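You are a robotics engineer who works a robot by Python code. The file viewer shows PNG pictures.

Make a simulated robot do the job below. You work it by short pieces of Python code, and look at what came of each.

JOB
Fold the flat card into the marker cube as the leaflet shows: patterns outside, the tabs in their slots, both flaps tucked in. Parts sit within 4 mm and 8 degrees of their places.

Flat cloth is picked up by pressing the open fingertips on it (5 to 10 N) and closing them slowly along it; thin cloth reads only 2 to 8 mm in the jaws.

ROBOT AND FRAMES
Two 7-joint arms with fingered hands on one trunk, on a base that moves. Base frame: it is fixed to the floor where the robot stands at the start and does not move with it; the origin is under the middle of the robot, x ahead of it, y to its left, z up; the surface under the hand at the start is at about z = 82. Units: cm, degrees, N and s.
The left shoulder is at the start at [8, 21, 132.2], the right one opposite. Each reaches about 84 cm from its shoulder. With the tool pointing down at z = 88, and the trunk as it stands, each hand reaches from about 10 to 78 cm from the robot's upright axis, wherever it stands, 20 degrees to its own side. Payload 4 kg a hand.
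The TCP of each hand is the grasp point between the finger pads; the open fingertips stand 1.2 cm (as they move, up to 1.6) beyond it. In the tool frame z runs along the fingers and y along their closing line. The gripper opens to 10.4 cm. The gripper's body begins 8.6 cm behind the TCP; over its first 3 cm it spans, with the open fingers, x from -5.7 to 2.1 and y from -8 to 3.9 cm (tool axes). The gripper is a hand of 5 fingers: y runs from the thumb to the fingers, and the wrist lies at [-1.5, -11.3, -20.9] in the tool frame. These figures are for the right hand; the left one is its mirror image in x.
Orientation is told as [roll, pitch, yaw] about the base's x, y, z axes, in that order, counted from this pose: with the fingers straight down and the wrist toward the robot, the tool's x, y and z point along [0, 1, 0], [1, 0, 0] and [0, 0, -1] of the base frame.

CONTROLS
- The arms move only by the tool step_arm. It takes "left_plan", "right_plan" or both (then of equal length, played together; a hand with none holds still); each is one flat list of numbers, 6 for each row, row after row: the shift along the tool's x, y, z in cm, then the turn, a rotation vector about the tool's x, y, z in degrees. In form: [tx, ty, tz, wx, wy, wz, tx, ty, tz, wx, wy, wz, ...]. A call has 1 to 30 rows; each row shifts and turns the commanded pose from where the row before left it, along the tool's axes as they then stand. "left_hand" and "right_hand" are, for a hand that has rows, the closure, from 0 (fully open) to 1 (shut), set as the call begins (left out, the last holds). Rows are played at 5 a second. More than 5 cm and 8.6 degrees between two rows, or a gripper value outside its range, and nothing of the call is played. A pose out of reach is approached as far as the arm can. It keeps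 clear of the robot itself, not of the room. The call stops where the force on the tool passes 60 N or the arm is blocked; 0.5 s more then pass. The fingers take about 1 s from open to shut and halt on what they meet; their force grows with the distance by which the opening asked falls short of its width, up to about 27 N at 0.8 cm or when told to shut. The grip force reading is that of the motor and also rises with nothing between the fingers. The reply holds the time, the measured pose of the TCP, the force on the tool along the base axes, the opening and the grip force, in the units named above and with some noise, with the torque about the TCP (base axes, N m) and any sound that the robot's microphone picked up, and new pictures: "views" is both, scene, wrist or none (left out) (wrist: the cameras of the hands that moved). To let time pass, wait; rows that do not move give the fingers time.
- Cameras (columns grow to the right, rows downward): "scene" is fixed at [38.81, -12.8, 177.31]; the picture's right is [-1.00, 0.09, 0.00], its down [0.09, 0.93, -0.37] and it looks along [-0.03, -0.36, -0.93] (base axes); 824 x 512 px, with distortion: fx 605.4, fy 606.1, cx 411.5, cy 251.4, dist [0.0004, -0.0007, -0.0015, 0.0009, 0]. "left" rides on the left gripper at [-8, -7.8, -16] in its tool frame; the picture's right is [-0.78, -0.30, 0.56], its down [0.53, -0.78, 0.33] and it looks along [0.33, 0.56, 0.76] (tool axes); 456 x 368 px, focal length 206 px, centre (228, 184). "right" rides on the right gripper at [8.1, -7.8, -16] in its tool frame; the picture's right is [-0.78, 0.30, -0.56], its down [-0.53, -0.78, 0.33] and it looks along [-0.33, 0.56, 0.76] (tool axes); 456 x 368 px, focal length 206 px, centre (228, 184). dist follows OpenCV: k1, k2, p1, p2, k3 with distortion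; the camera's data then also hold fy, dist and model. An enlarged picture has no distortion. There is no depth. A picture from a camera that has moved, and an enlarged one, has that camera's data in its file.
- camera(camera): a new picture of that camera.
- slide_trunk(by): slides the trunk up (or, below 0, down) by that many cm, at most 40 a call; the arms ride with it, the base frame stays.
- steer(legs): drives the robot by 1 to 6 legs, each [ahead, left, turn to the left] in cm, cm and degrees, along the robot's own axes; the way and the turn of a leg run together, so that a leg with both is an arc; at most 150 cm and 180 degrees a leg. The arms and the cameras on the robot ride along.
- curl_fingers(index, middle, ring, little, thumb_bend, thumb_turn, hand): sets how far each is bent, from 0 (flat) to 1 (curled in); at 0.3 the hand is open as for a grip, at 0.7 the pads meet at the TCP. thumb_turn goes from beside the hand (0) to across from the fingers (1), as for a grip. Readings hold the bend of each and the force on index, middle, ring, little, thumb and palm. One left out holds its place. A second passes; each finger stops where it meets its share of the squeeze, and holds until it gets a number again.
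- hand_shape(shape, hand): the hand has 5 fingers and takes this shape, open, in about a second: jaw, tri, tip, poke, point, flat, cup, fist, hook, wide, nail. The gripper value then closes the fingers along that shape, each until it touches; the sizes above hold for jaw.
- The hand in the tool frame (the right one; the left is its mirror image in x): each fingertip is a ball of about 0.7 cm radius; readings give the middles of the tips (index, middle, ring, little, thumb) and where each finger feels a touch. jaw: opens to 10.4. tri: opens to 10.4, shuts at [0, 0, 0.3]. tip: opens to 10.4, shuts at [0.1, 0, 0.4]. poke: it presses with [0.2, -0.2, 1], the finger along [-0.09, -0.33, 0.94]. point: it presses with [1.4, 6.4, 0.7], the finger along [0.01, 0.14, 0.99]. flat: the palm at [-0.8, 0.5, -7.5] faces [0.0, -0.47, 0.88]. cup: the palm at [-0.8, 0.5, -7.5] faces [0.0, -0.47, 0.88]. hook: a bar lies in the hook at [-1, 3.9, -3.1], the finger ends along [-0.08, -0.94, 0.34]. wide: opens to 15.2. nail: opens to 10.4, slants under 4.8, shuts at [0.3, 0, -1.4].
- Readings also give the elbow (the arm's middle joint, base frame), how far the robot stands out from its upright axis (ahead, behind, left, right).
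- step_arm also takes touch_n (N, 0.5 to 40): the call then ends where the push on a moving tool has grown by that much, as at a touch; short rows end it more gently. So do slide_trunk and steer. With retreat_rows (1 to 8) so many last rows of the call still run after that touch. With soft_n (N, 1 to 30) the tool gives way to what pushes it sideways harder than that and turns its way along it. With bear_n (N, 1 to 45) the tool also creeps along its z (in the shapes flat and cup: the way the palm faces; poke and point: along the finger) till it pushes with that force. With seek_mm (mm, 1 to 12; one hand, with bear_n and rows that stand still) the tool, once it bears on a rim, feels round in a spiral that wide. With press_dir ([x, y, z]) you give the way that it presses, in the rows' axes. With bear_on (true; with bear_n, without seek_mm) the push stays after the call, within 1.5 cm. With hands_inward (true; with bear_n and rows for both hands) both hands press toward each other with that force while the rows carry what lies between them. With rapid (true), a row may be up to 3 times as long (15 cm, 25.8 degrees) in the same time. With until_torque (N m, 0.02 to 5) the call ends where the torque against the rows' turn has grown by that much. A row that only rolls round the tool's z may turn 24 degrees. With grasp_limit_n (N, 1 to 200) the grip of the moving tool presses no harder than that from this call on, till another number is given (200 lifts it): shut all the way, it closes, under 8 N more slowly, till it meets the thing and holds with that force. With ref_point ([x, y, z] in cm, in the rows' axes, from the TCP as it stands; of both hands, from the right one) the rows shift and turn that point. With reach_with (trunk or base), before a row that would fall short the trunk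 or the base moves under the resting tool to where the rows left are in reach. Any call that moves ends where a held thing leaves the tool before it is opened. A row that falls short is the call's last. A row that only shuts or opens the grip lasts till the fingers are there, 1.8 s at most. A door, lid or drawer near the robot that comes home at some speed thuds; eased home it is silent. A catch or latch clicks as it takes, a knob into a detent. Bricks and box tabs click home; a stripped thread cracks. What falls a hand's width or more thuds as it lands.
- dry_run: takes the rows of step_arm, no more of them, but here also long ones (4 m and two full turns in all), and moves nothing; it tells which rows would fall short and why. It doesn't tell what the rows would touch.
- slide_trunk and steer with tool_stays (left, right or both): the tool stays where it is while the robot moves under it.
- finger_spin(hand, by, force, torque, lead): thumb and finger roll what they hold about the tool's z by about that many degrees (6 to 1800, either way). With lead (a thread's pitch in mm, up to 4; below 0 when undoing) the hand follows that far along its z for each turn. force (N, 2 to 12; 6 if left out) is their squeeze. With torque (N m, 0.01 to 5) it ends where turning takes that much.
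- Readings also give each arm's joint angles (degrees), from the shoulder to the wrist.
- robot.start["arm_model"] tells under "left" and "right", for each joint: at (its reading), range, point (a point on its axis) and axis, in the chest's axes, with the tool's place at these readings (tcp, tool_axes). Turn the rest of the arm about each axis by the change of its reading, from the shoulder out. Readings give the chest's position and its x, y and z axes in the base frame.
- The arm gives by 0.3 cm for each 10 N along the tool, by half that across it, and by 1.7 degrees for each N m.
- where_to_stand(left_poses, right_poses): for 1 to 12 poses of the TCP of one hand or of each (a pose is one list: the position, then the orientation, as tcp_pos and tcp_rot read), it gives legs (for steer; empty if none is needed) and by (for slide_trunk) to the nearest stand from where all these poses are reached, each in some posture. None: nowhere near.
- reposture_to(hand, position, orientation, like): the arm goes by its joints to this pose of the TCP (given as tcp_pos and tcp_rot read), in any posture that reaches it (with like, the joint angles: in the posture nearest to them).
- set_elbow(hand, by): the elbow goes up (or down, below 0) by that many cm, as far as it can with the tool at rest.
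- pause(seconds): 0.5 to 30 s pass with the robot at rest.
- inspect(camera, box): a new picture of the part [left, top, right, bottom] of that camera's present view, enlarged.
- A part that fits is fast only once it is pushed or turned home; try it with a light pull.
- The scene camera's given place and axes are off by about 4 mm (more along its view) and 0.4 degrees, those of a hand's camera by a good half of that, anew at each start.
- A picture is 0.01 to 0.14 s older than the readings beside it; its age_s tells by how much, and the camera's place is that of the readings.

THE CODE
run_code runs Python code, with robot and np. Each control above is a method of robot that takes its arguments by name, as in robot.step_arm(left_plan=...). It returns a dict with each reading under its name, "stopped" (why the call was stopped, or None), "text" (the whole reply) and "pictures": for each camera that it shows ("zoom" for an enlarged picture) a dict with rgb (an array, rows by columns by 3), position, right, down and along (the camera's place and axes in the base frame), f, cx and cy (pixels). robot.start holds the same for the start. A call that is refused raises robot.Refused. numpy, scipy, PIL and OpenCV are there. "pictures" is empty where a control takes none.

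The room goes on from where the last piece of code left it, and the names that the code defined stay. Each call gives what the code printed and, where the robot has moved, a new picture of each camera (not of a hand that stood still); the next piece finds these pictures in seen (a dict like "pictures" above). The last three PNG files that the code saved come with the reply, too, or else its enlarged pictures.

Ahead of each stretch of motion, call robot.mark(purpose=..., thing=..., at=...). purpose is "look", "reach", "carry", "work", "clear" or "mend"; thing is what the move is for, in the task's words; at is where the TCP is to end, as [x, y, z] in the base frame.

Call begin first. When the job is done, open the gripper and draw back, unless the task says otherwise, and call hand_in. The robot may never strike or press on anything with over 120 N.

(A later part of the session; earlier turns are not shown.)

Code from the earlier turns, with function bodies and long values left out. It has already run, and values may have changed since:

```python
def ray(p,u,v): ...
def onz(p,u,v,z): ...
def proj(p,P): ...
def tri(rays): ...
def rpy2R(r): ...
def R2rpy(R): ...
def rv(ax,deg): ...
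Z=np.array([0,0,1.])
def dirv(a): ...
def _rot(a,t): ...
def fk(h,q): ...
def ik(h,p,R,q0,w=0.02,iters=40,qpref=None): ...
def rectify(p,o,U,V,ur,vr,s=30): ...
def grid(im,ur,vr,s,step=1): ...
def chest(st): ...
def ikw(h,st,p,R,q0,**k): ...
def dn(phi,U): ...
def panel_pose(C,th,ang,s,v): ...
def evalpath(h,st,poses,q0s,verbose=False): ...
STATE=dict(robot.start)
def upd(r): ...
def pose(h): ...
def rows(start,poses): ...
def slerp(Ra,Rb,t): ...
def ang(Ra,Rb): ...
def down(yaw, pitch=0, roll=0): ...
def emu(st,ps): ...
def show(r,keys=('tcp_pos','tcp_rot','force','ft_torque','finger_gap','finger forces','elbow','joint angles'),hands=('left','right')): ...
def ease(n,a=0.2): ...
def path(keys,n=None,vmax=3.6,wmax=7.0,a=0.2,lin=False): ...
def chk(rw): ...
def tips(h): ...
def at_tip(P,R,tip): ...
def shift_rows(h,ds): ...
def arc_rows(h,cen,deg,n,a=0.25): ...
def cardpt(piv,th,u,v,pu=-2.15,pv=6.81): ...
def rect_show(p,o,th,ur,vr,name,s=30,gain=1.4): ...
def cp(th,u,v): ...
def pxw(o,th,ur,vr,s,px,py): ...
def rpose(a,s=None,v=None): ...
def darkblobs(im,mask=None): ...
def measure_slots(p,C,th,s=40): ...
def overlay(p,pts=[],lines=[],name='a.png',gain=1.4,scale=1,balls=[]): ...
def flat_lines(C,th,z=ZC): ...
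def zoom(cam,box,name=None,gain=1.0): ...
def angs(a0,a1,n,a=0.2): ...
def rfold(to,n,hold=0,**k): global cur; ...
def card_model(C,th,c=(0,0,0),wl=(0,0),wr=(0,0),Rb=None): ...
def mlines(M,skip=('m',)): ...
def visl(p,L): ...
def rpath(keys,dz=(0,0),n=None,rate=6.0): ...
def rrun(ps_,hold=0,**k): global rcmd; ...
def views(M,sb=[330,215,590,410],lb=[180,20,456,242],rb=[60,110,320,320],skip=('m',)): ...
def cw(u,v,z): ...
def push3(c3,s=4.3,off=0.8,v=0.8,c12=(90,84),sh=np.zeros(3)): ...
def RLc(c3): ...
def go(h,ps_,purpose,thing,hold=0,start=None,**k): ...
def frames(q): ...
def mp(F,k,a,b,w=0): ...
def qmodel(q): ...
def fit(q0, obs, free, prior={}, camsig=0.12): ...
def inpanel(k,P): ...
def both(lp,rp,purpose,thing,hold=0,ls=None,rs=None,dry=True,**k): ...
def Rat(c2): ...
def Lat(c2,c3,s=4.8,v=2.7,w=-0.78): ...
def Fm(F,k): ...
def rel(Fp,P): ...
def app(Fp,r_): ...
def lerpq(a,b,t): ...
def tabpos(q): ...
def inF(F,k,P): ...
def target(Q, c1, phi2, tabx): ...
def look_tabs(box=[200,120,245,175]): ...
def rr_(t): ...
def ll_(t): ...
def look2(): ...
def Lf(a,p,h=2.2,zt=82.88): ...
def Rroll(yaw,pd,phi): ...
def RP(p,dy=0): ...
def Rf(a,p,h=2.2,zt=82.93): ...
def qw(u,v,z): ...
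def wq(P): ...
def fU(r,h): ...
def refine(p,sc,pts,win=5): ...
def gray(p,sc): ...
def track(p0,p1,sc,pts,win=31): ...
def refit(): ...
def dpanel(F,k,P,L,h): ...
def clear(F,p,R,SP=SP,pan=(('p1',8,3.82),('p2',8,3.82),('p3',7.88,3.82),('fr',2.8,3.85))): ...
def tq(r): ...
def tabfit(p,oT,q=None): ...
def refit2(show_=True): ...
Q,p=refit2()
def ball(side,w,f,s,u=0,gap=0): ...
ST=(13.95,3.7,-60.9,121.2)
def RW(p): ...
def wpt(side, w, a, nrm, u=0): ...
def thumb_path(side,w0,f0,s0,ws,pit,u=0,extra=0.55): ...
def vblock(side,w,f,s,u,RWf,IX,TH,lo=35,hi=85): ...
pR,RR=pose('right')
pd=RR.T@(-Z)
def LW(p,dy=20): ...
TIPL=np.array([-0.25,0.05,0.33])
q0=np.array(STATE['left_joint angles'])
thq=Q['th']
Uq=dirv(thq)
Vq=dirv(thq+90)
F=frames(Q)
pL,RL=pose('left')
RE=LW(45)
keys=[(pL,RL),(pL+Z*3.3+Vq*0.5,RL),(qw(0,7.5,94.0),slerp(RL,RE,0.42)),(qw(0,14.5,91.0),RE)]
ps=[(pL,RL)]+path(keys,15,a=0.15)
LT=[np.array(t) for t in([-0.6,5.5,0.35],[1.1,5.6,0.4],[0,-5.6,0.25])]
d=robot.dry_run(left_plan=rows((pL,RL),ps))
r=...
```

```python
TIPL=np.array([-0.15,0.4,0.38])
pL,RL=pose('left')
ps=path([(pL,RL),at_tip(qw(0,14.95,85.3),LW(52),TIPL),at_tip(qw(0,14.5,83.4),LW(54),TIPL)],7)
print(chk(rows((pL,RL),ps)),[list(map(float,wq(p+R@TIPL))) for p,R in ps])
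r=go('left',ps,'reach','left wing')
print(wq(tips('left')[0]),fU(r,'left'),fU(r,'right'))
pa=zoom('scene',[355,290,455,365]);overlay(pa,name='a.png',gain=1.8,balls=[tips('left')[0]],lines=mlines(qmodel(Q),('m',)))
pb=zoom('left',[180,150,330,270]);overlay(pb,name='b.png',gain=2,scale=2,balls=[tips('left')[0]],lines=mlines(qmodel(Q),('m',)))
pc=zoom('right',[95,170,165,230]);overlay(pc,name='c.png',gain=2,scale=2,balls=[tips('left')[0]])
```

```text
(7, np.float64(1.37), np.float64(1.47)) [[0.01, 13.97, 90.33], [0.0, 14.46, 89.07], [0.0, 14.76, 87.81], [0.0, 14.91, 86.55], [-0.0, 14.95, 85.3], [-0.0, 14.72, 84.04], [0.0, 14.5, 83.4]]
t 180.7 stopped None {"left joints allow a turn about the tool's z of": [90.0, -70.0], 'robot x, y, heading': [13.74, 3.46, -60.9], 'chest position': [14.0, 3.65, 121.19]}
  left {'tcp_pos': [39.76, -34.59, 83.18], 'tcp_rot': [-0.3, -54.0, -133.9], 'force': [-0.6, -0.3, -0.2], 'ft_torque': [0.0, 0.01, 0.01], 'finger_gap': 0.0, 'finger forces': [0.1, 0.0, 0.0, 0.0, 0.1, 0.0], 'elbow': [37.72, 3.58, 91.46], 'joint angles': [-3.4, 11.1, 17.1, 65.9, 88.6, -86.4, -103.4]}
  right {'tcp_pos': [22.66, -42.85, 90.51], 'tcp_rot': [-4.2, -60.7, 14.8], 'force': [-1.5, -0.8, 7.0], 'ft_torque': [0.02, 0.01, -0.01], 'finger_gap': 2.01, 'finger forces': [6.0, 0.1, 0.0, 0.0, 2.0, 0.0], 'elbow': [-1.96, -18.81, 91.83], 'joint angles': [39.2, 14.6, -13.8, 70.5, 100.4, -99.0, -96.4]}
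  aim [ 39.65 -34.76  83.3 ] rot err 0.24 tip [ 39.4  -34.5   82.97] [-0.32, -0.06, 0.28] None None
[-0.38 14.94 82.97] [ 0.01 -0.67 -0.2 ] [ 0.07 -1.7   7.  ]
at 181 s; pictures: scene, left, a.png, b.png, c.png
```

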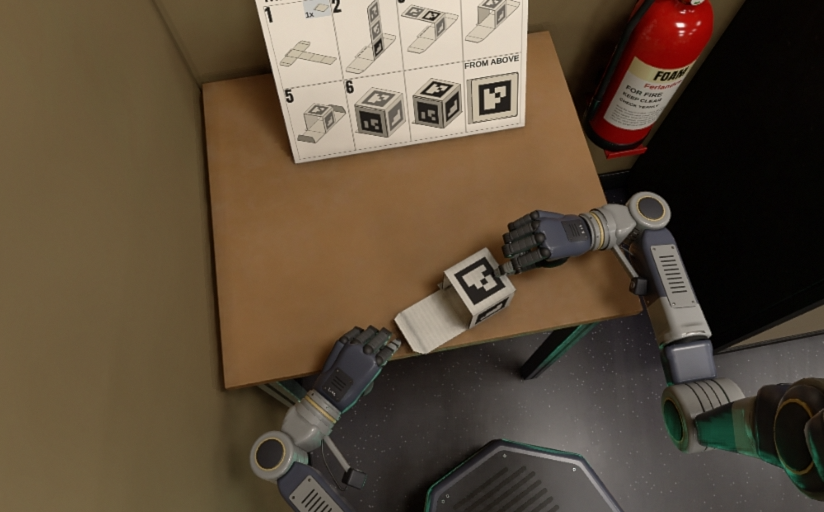

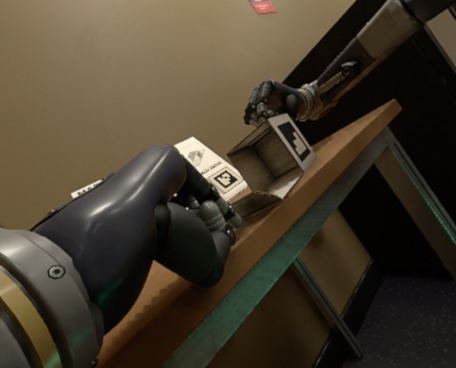

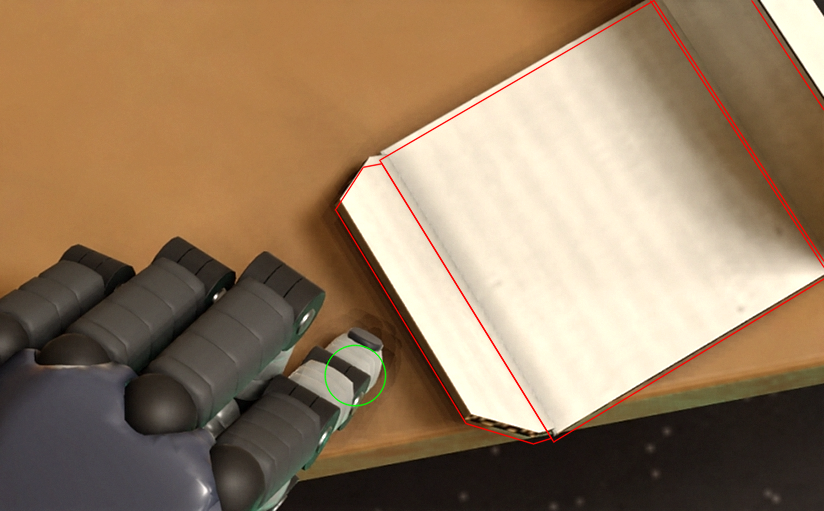

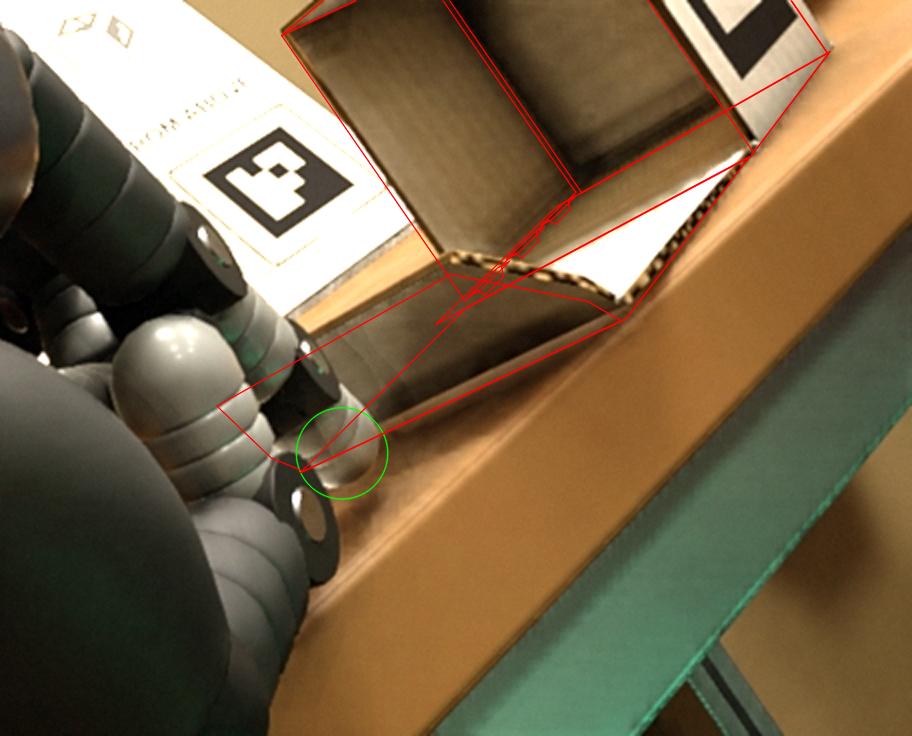

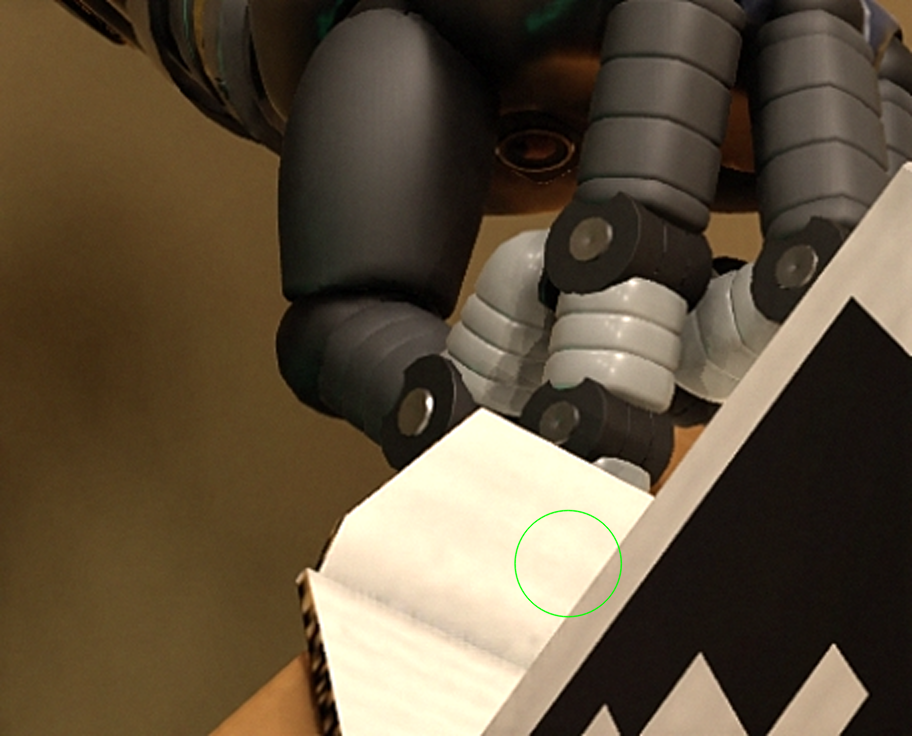

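```python
oS=[('wl',7.72,-3.95,0.1,556,431),('wl',7.72,3.95,0.1,381,152),('fl',2.8,-2.92,0.1,468,415),('fl',2.8,2.92,0.1,339,203),('wl',0,-3.95,0.1,826,266)]
oL=[('wl',7.72,-3.95,0,624,300),('fl',2.8,-2.92,0,451,257),('wl',0,-3.95,0,750,153),('p1',1.2,2.8,-0.1,742,79),('p2',8,3.82,0,283,33)]
oR=[('p1',6.8,2.8,-0.1,851,296),('wl',7.72,-3.95,0.1,309,568),('fl',2.8,-2.92,0.1,482,407)]
q=fit(Q,[(pa,1,oS),(pb,2,oL),(pc,2,oR)],['x','y','z','th','wl','fl'],{'z':(82.15,0.1)})
pL,RL=pose('left')
Pi,e=tri([ray(pa,357,358),ray(pb,338/2,450/2)]);print('index',wq(Pi),e,np.round(RL.T@(Pi-pL),2),np.round(inF(frames(q),'fl',Pi),2))
Pi,e=tri([ray(pa,352,398),ray(pb,311/2,360/2),ray(pc,559/2,423/2)]);print('DIP pin',wq(Pi),e,np.round(RL.T@(Pi-pL),2))
Pi,e=tri([ray(pb,311/2,512/2),ray(pc,416/2,411/2)]);print('tIP pin',wq(Pi),e,np.round(RL.T@(Pi-pL),2))
```

```text
{'x': 26.03, 'y': -41.42, 'z': 82.16, 'th': -64.07, 'wl': 1.34, 'fl': 48.75}
res [0.06, 0.03, 0.02, 0.06, 0.15, 0.02, 0.02, 0.04, 0.1, 0.04, 0.04, 0.03, 0.02] cam [-0.06  0.09  0.05  0.06 -0.05 -0.04  0.   -0.04 -0.02]
index [-0.07 14.68 82.95] [0.02, 0.02] [-0.12  0.14  0.58] [ 2.43 -0.06 -1.96]
DIP pin [-1.29 15.4  84.47] [0.17, 0.07, 0.14] [-1.02  0.72 -1.2 ]
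tIP pin [-2.29 17.96 83.18] [0.02, 0.02] [-1.07 -1.94 -2.67]
at 181 s; pictures: none, as the robot has not moved
```

```python
Q.update(x=26.05,y=-41.4,th=-64.1,wl=1.3,fl=49,z=82.16);thq=Q['th'];Uq=dirv(thq);Vq=dirv(thq+90);Cq=np.array([Q['x'],Q['y'],0])
TIPL=np.array([-0.15,0.12,0.45]);rb_=0.62
ps=[at_tip(qw(0,14.1,83.05),LW(54),TIPL)]
for (w,f,s,p_) in((1.3,49,1.55,54),(5,52,1.15,54),(11,54,0.85,54.5),(20,55,0.65,55.5),(31,56,0.6,57),(43,56,0.65,58.5),(54,57,0.85,60),(63,58,1.2,61),(68,59,1.5,62),(70,60,1.6,62)):
    P,F=ball('l',w,f,s);ps.append(at_tip(P,LW(p_),TIPL));x=wq(P);print(w,x,round(np.hypot(x[1]-4,x[2]-82.16),2))
print(chk(rows(pose('left'),ps)))
d=robot.dry_run(left_plan=rows(pose('left'),ps));print(d['text'][:60])
if 'every row' in d['text']:
    r=go('left',ps,'work','left wing')
    print(wq(tips('left')[0]),fU(r,'left'),fU(r,'right'))
    q=dict(Q);q.update(wl=70,fl=60)
    pa,pb,pc=views(qmodel(q),[400,240,520,340],[170,140,350,300],[110,140,230,280])
```

```text
1.3 [ 0.   13.26 83.07] 9.3
5 [-0.   12.92 83.41] 9.01
11 [ 0.   12.59 84.1 ] 8.81
20 [ 0.   12.12 85.24] 8.68
31 [ 0.   11.37 86.7 ] 8.66
43 [ 0.   10.26 88.18] 8.68
54 [ 0.    8.91 89.46] 8.8
63 [-0.    7.5  90.44] 8.99
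68 [-0.    6.56 90.95] 9.16
70 [ 0.    6.16 91.1 ] 9.2
(11, np.float64(1.85), np.float64(1.5))
every row is in reach
left fingertips at the last pose, as n
t 183.3 stopped None {"left joints allow a turn about the tool's z of": [110.0, -50.0], 'robot x, y, heading': [13.74, 3.46, -60.9], 'chest position': [13.97, 3.7, 121.19]}
  left {'tcp_pos': [31.95, -38.52, 91.03], 'tcp_rot': [0.1, -61.6, -134.5], 'force': [0.9, 0.0, -0.7], 'ft_torque': [-0.01, 0.0, 0.03], 'finger_gap': 0.0, 'finger forces': [0.5, 0.0, 0.0, 0.0, 0.0, 0.0], 'elbow': [36.37, 4.51, 91.31], 'joint angles': [-14.6, 8.6, 11.8, 77.8, 98.7, -71.3, -97.1]}
  right {'tcp_pos': [22.72, -42.86, 90.25], 'tcp_rot': [-4.2, -60.7, 14.8], 'force': [-2.1, 0.4, 7.3], 'ft_torque': [0.04, -0.02, 0.0], 'finger_gap': 2.07, 'finger forces': [7.2, 0.0, 0.0, 0.1, 1.0, 0.0], 'elbow': [-1.81, -18.76, 91.82], 'joint angles': [39.2, 14.7, -13.8, 70.1, 100.5, -99.1, -96.6]}
  aim [ 32.02 -38.49  91.21] rot err 0.51 tip [ 31.56 -38.6   91.03] [-0.22, 0.16, 0.29] None [[-0.53, 0.53, 1.08], None, None, None, None]
[-0.11  6.18 91.03] [ 0.39  0.81 -0.7 ] [-1.28 -1.71  7.3 ]
at 183 s; pictures: scene, left, a.png, b.png, c.png
```

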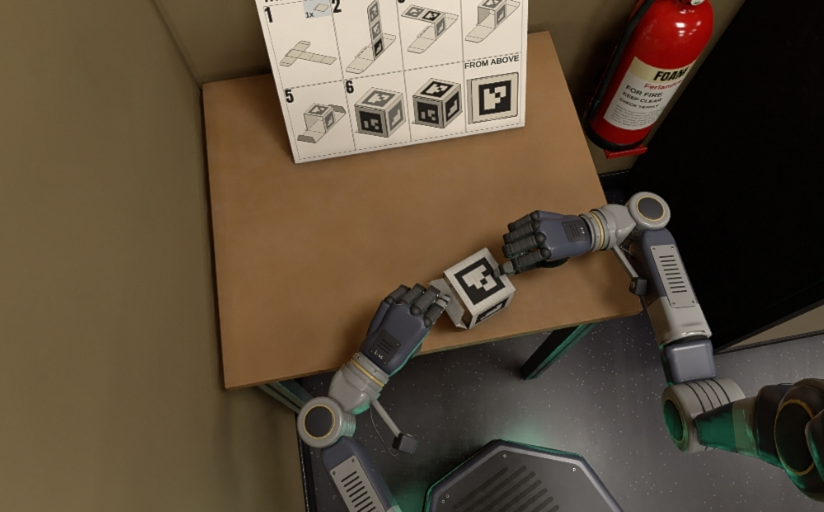

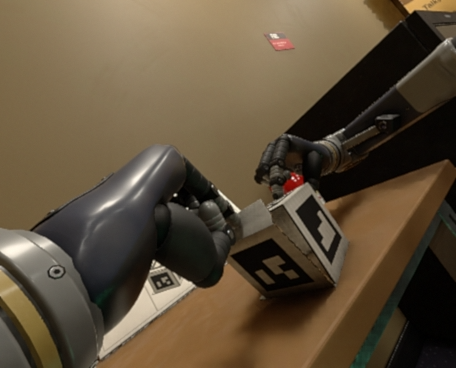

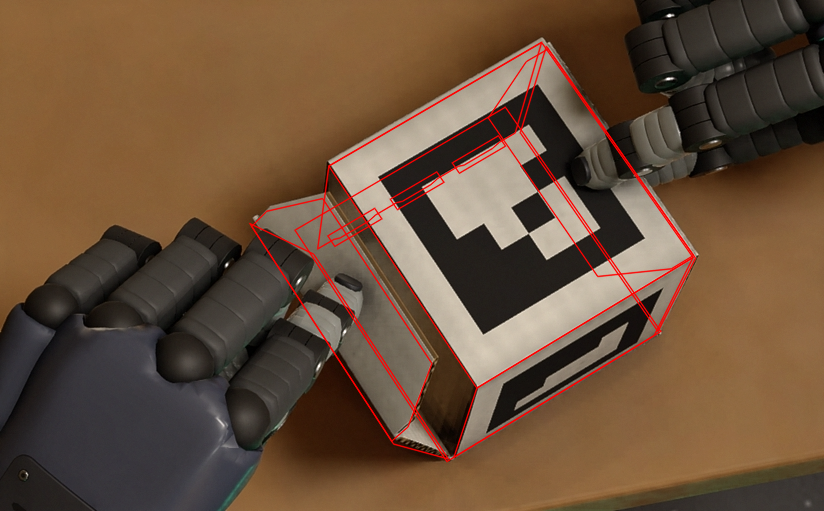

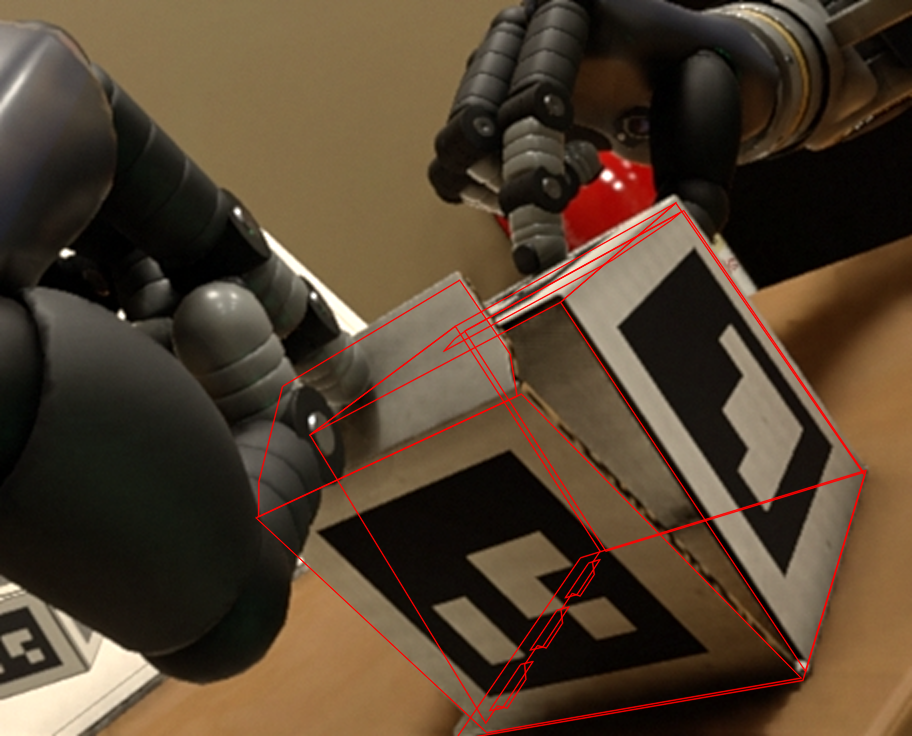

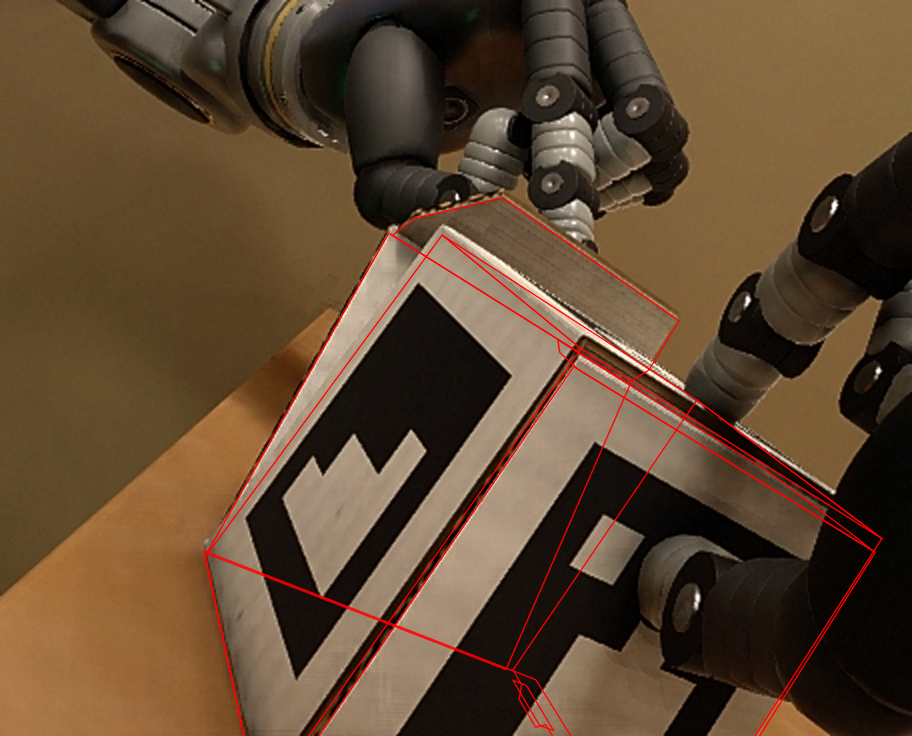

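```python
pL,RL=pose('left');P0=pL+RL@TIPL;Pm,F=ball('l',70,60,1.6);off=P0-Pm;print(wq(P0),np.round(off,2))
ps=[]
for (w,f,s,p_,rr_) in((69.5,65,1.57,64,0.62),(68.5,74,1.5,66,0.6),(67.3,85,1.4,66,0.56),(66.3,95,1.3,65,0.54),(66,101,1.25,64,0.53)):
    rb_=rr_;P,F=ball('l',w,f,s);ps.append(at_tip(P+0.5*off,LW(p_),TIPL));print(w,f,wq(P),wq(mp(F,'fl',2.8,0,-0.1)))
r=go('left',ps,'work','left flap',hold=1)
print(wq(tips('left')[0]),fU(r,'left'),fU(r,'right'))
q=dict(Q);q.update(wl=66,fl=101)
pa,pb,pc=views(qmodel(q),[400,240,520,340],[170,140,350,300],[110,140,230,280])
```

```text
[-0.    6.09 90.92] [-0.07 -0.03 -0.18]
69.5 65 [ 0.    6.12 91.02] [-0.    4.81 91.46]
68.5 74 [ 0.    6.07 90.81] [-0.    4.67 91.13]
67.3 85 [-0.    6.05 90.52] [-0.    4.55 90.67]
66.3 95 [ 0.    6.08 90.25] [-0.    4.48 90.22]
66 101 [-0.    6.06 90.11] [-0.    4.43 89.94]
t 185.2 stopped None {"left joints allow a turn about the tool's z of": [110.0, -60.0], 'robot x, y, heading': [13.74, 3.46, -60.9], 'chest position': [13.99, 3.69, 121.19]}
  left {'tcp_pos': [31.67, -38.58, 90.29], 'tcp_rot': [0.1, -64.3, -133.9], 'force': [0.4, 0.4, 1.5], 'ft_torque': [0.02, 0.01, 0.04], 'finger_gap': 0.0, 'finger forces': [2.6, 0.0, 0.1, 0.1, 0.0, 0.1], 'elbow': [36.44, 4.68, 91.15], 'joint angles': [-15.2, 8.3, 12.0, 74.2, 102.9, -71.6, -102.2]}
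  right {'tcp_pos': [22.69, -42.89, 90.42], 'tcp_rot': [-4.2, -60.8, 14.7], 'force': [-1.6, -1.4, 6.7], 'ft_torque': [0.03, -0.02, 0.03], 'finger_gap': 2.07, 'finger forces': [7.3, 0.0, 0.0, 0.0, 1.1, 0.0], 'elbow': [-1.81, -18.76, 91.82], 'joint angles': [39.2, 14.7, -13.8, 70.2, 100.5, -99.0, -96.6]}
  aim [ 31.9  -38.54  90.11] rot err 0.42 tip [ 31.3  -38.64  90.18] [-0.23, 0.03, 0.32] None [[-0.3, -0.33, 0.61], None, None, None, None]
[-0.19  5.92 90.18] [-0.19  0.53  1.5 ] [ 0.56 -2.05  6.7 ]
at 185 s; pictures: scene, left, a.png, b.png, c.png
```

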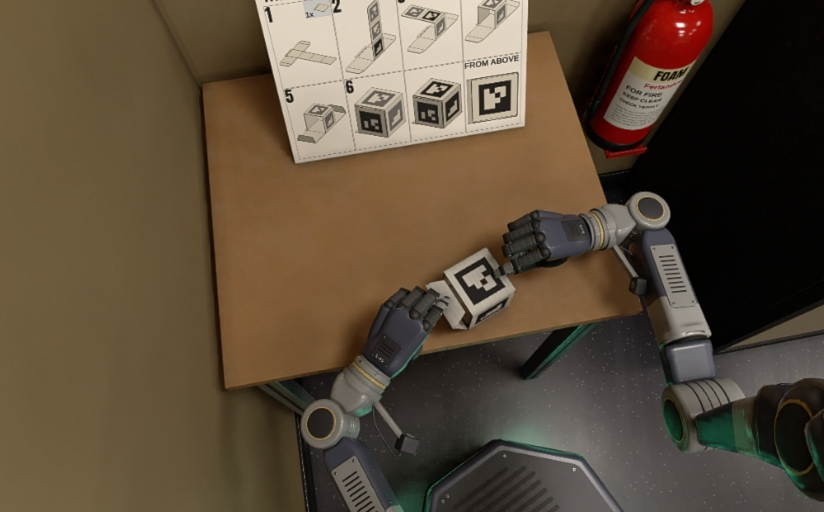

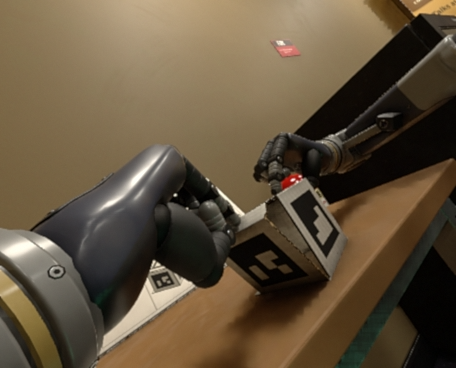

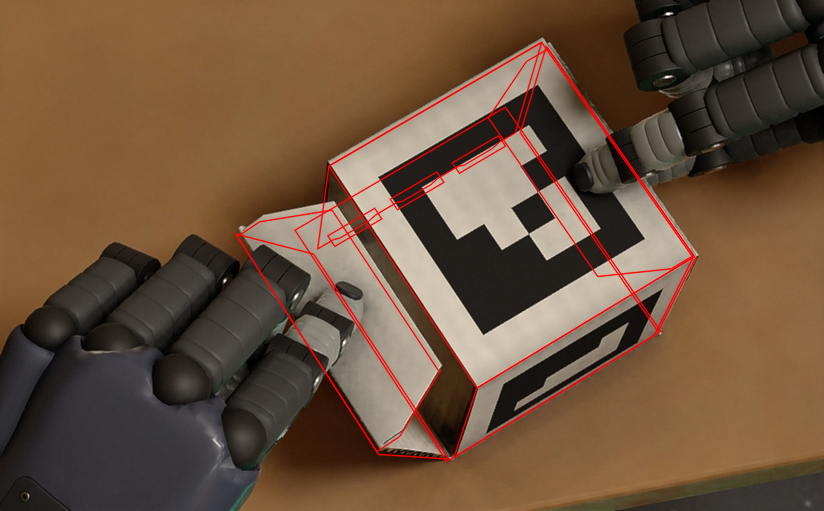

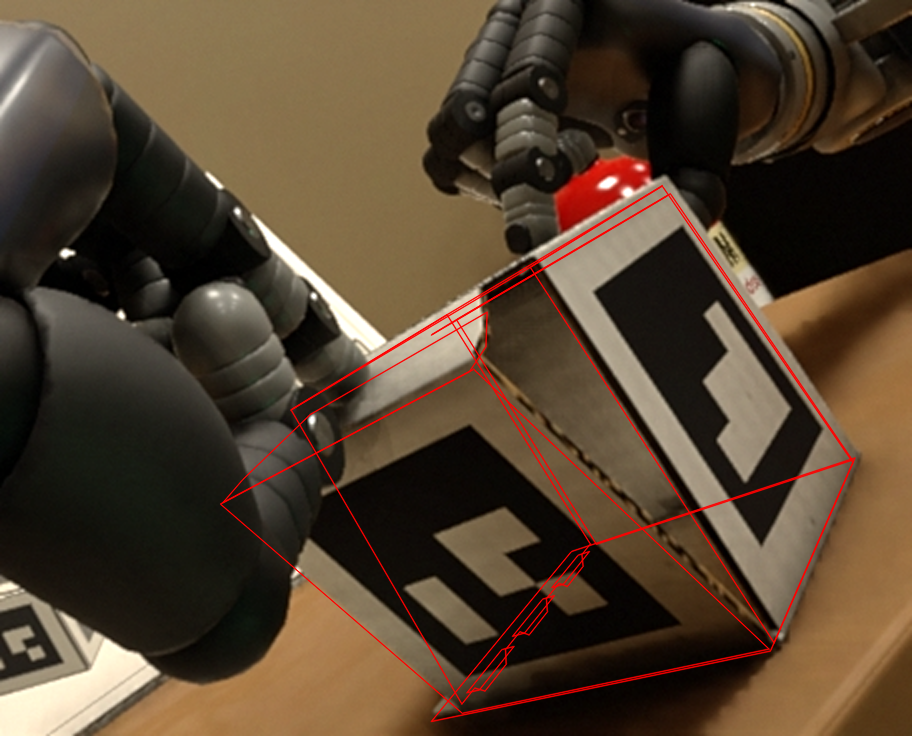

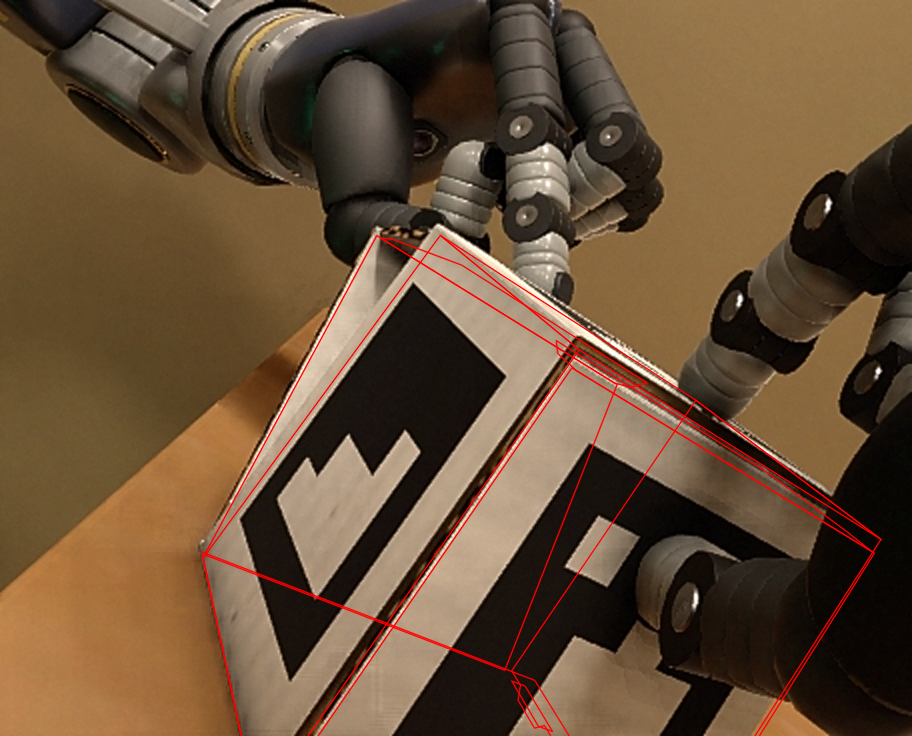

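```python
oS=[('wl',7.72,-3.95,-0.1,381,451),('wl',7.72,3.95,-0.1,238,228),('fl',2.8,-2.92,-0.1,441,361),('fl',2.8,2.92,-0.1,334,200),('p2',1.2,2.8,-0.1,485,334),('p2',6.8,2.8,-0.1,378,177),('p2',6.8,-2.8,-0.1,539,84),('p2',1.2,-2.8,-0.1,645,238),('p1',1.2,2.8,-0.1,486,434)]
oL=[('wl',6.8,-2.8,-0.1,470,424),('wl',1.2,-2.8,-0.1,683,623),('fl',2.8,-2.92,-0.1,481,291),('p1',6.8,2.8,-0.1,593,291),('p1',6.8,-2.8,-0.1,683,226),('p1',1.2,2.8,-0.1,761,547),('p1',1.2,-2.8,-0.1,823,430)]
oR=[('p1',6.8,2.8,-0.1,415,282),('p1',6.8,-2.8,-0.1,506,375),('p1',1.2,2.8,-0.1,239,519),('p1',1.2,-2.8,-0.1,290,682),('wl',7.72,-3.95,0,375,229)]
q0=dict(Q);q0.update(wl=66,fl=98)
q=fit(q0,[(pa,1,oS),(pb,2,oL),(pc,2,oR)],['x','y','z','th','wl','fl','c1','c2'],{'z':(82.15,0.1),'c1':(90.4,0.4),'c2':(89.6,0.4)})
F=frames(q);pL,RL=pose('left')
print('index on flap',np.round(inF(F,'fl',pL+RL@TIPL),2),np.round(inF(F,'fl',tips('left')[0]),2))
Pi,e=tri([ray(pa,337,306),ray(pb,338/2,372/2),ray(pc,541/2,278/2)]);print('index',wq(Pi),e,np.round(inF(F,'fl',Pi),2),np.round(RL.T@(Pi-pL),2))
print('flap tip in top frame',np.round(inF(F,'p2',mp(F,'fl',2.8,0,-0.1)),2))
p=zoom('left',[240,185,300,235]);overlay(p,name='a.png',scale=2,gain=2.0)
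```

```text
{'x': 25.99, 'y': -41.31, 'z': 82.24, 'th': -64.19, 'wl': 66.98, 'fl': 95.18, 'c1': 90.29, 'c2': 89.52}
res [0.04, 0.05, 0.11, 0.05, 0.05, 0.09, 0.05, 0.05, 0.11, 0.06, 0.1, 0.04, 0.09, 0.05, 0.03, 0.02, 0.04, 0.04, 0.03, 0.03, 0.09] cam [-0.02  0.13 -0.1   0.02 -0.09  0.03  0.   -0.03 -0.06]
index on flap [ 1.4   0.03 -0.44] [ 1.28 -0.1  -0.46]
index [-0.08  6.06 90.45] [0.25, 0.14, 0.22] [ 1.24  0.02 -0.76] [-0.07  0.24  0.12]
flap tip in top frame [ 3.96  4.38 -0.05]
at 185 s; pictures: a.png
```

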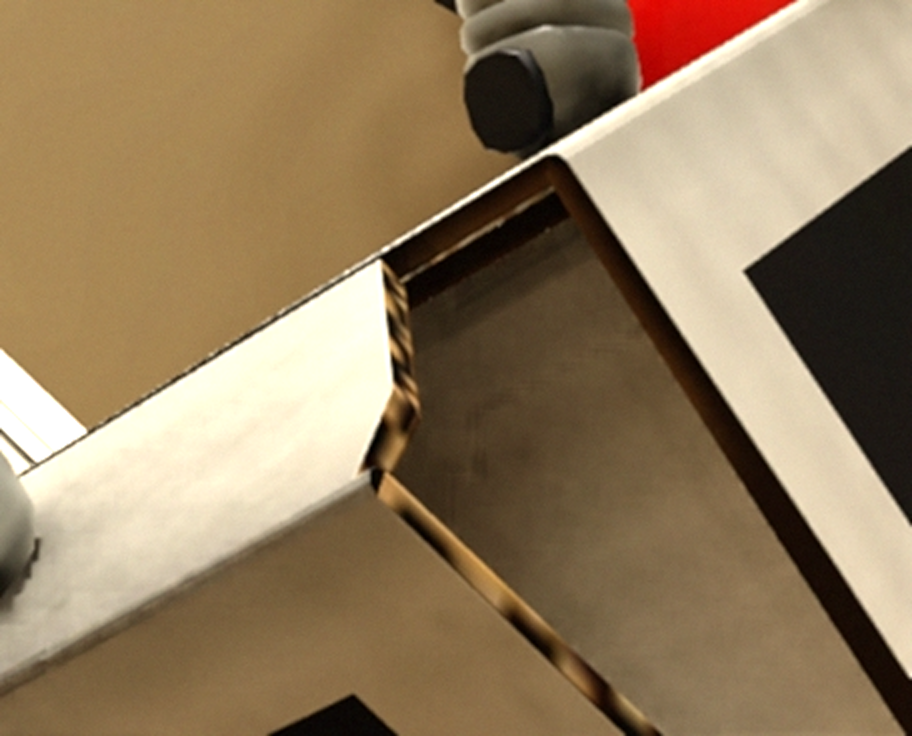

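```python
pL,RL=pose('left')
ps=[(pL-v*Vq+z*Z,RL) for v,z in((0.03,-0.25),(0.12,-0.32),(0.45,-0.27),(0.85,-0.17),(1.15,-0.08),(1.3,-0.04))]
r=go('left',ps,'work','left flap',touch_n=8)
print(wq(tips('left')[0]),fU(r,'left'),fU(r,'right'))
pa,pb,pc=views(None,[400,240,520,340],[200,160,340,290],[110,140,230,280])
```

```text
t 187.1 stopped None {"left joints allow a turn about the tool's z of": [110.0, -50.0], 'robot x, y, heading': [13.74, 3.46, -60.9], 'chest position': [13.99, 3.68, 121.19]}
  left {'tcp_pos': [30.74, -39.11, 90.33], 'tcp_rot': [0.1, -64.3, -134.0], 'force': [0.0, 0.9, 3.1], 'ft_torque': [0.03, 0.02, -0.01], 'finger_gap': 0.0, 'finger forces': [2.0, 0.0, 0.0, 0.0, 0.0, 0.0], 'elbow': [36.3, 4.62, 91.14], 'joint angles': [-16.7, 8.3, 11.1, 74.1, 103.5, -69.4, -102.8]}
  right {'tcp_pos': [22.69, -42.88, 90.42], 'tcp_rot': [-4.2, -60.8, 14.7], 'force': [-0.8, -0.7, 7.0], 'ft_torque': [0.03, -0.02, -0.01], 'finger_gap': 2.07, 'finger forces': [7.1, 0.0, 0.1, 0.0, 1.1, 0.0], 'elbow': [-2.17, -18.6, 91.81], 'joint angles': [39.2, 14.7, -13.8, 70.2, 100.5, -99.0, -96.5]}
  aim [ 30.5  -39.15  90.25] rot err 0.1 tip [ 30.33 -39.28  90.3 ] [-0.18, 0.15, 0.38] None [[-0.23, -0.34, 0.54], None, None, None, None]
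[-0.04  4.77 90.3 ] [-0.81  0.39  3.1 ] [ 0.28 -1.03  7.  ]
at 187 s; pictures: scene, left, a.png, b.png, c.png
```

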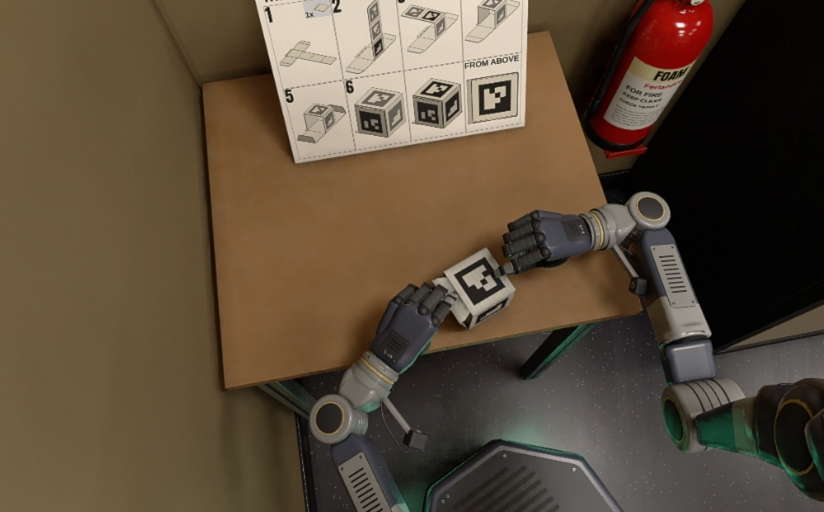

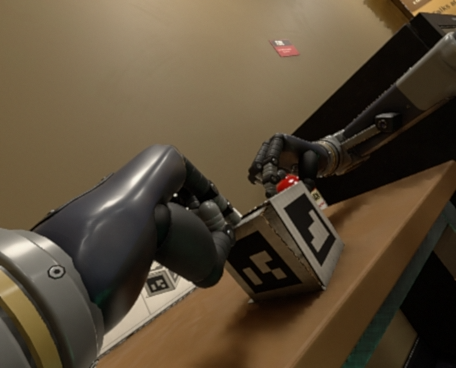

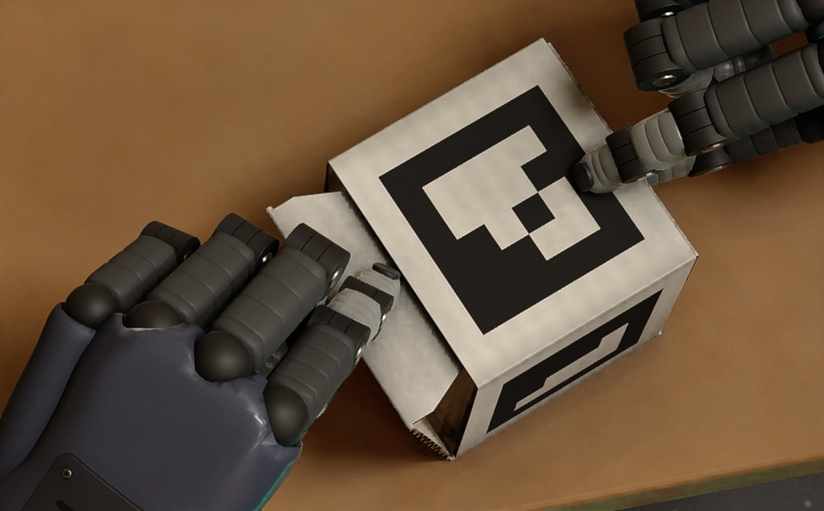

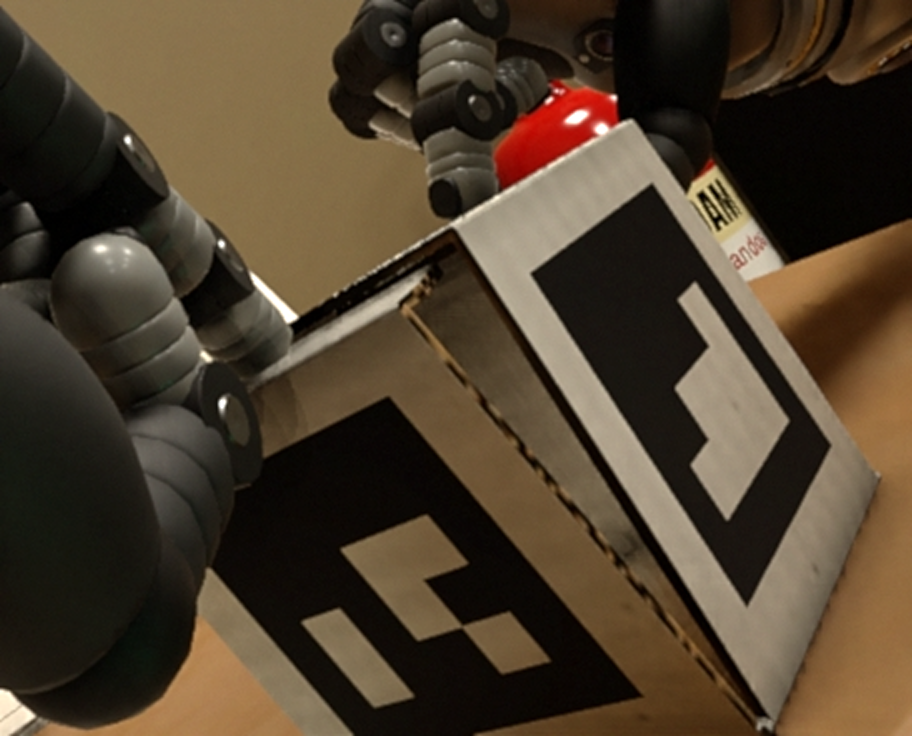

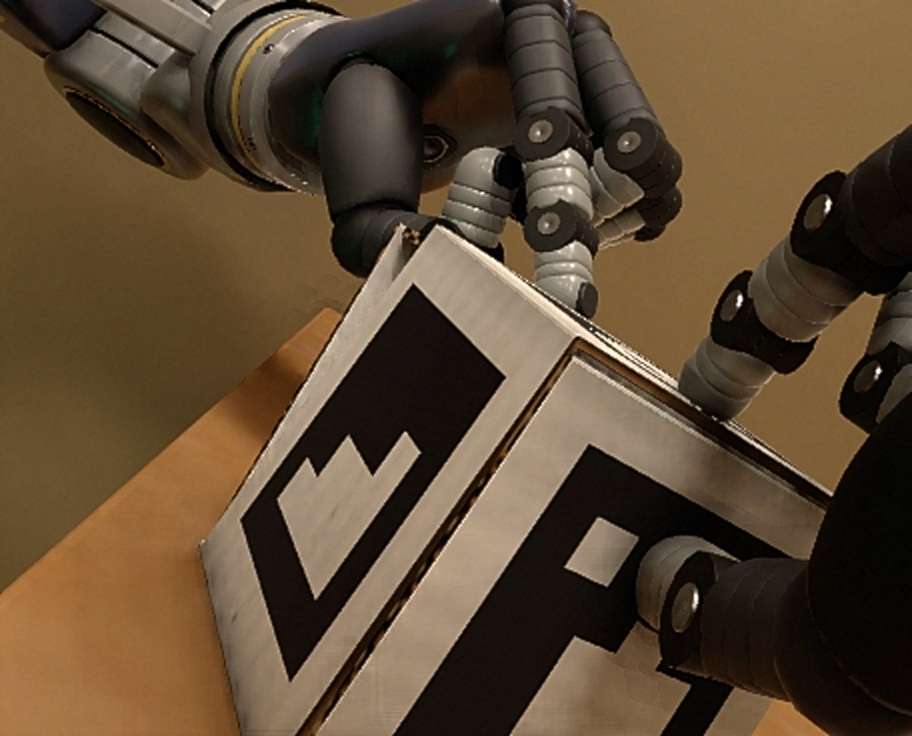

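```python
pL,RL=pose('left');t0=wq(pL+RL@TIPL);print(t0)
ps=[at_tip(qw(0,v,z),RL,TIPL) for v,z in((t0[1]+0.02,t0[2]+0.55),(5.6,90.95),(6.7,90.65),(7.35,89.75),(7.1,88.95),(6.4,88.8),(5.8,88.9),(5.3,88.95),(4.95,89.0),(4.65,89.0))]
print(chk(rows((pL,RL),ps)))
r=go('left',ps,'work','left wing',hold=2)
print(wq(tips('left')[0]),fU(r,'left'),fU(r,'right'),[l for l in r['text'].split('\n') if 'heard' in l])
pa,pb,pc=views(None,[400,240,520,340],[200,160,340,290],[110,140,230,280])
```

```text
[ 0.01  4.74 90.24]
(10, np.float64(1.14), np.float64(0.0))
t 189.8 stopped None {"left joints allow a turn about the tool's z of": [110.0, -50.0], 'robot x, y, heading': [13.75, 3.46, -60.9], 'chest position': [14.03, 3.7, 121.19]}
  left {'tcp_pos': [30.71, -39.05, 89.02], 'tcp_rot': [0.1, -64.3, -133.9], 'force': [3.5, 2.0, 0.6], 'ft_torque': [0.02, -0.03, 0.0], 'finger_gap': 0.0, 'finger forces': [3.9, 0.0, 0.1, 0.0, 0.1, 0.1], 'elbow': [36.46, 4.74, 91.14], 'joint angles': [-16.7, 8.6, 11.2, 71.4, 104.3, -70.0, -105.4]}
  right {'tcp_pos': [22.69, -42.88, 90.44], 'tcp_rot': [-4.2, -60.8, 14.7], 'force': [-3.1, -1.4, 6.9], 'ft_torque': [0.04, -0.01, 0.0], 'finger_gap': 2.07, 'finger forces': [7.5, 0.0, 0.1, 0.0, 1.9, 0.1], 'elbow': [-2.17, -18.6, 91.81], 'joint angles': [39.2, 14.7, -13.8, 70.2, 100.5, -99.1, -96.5]}
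  aim [ 30.66 -39.14  89.09] rot err 0.1 tip [ 30.44 -39.09  88.82] [-0.17, -0.09, 0.28] [3.24, 1.88, 0.67] [[-0.49, 0.26, 1.07], None, None, None, None]
[-0.16  4.96 88.82] [-0.28  3.74  0.67] [ 0.28 -2.29  7.22] []
at 190 s; pictures: scene, left, a.png, b.png, c.png
```

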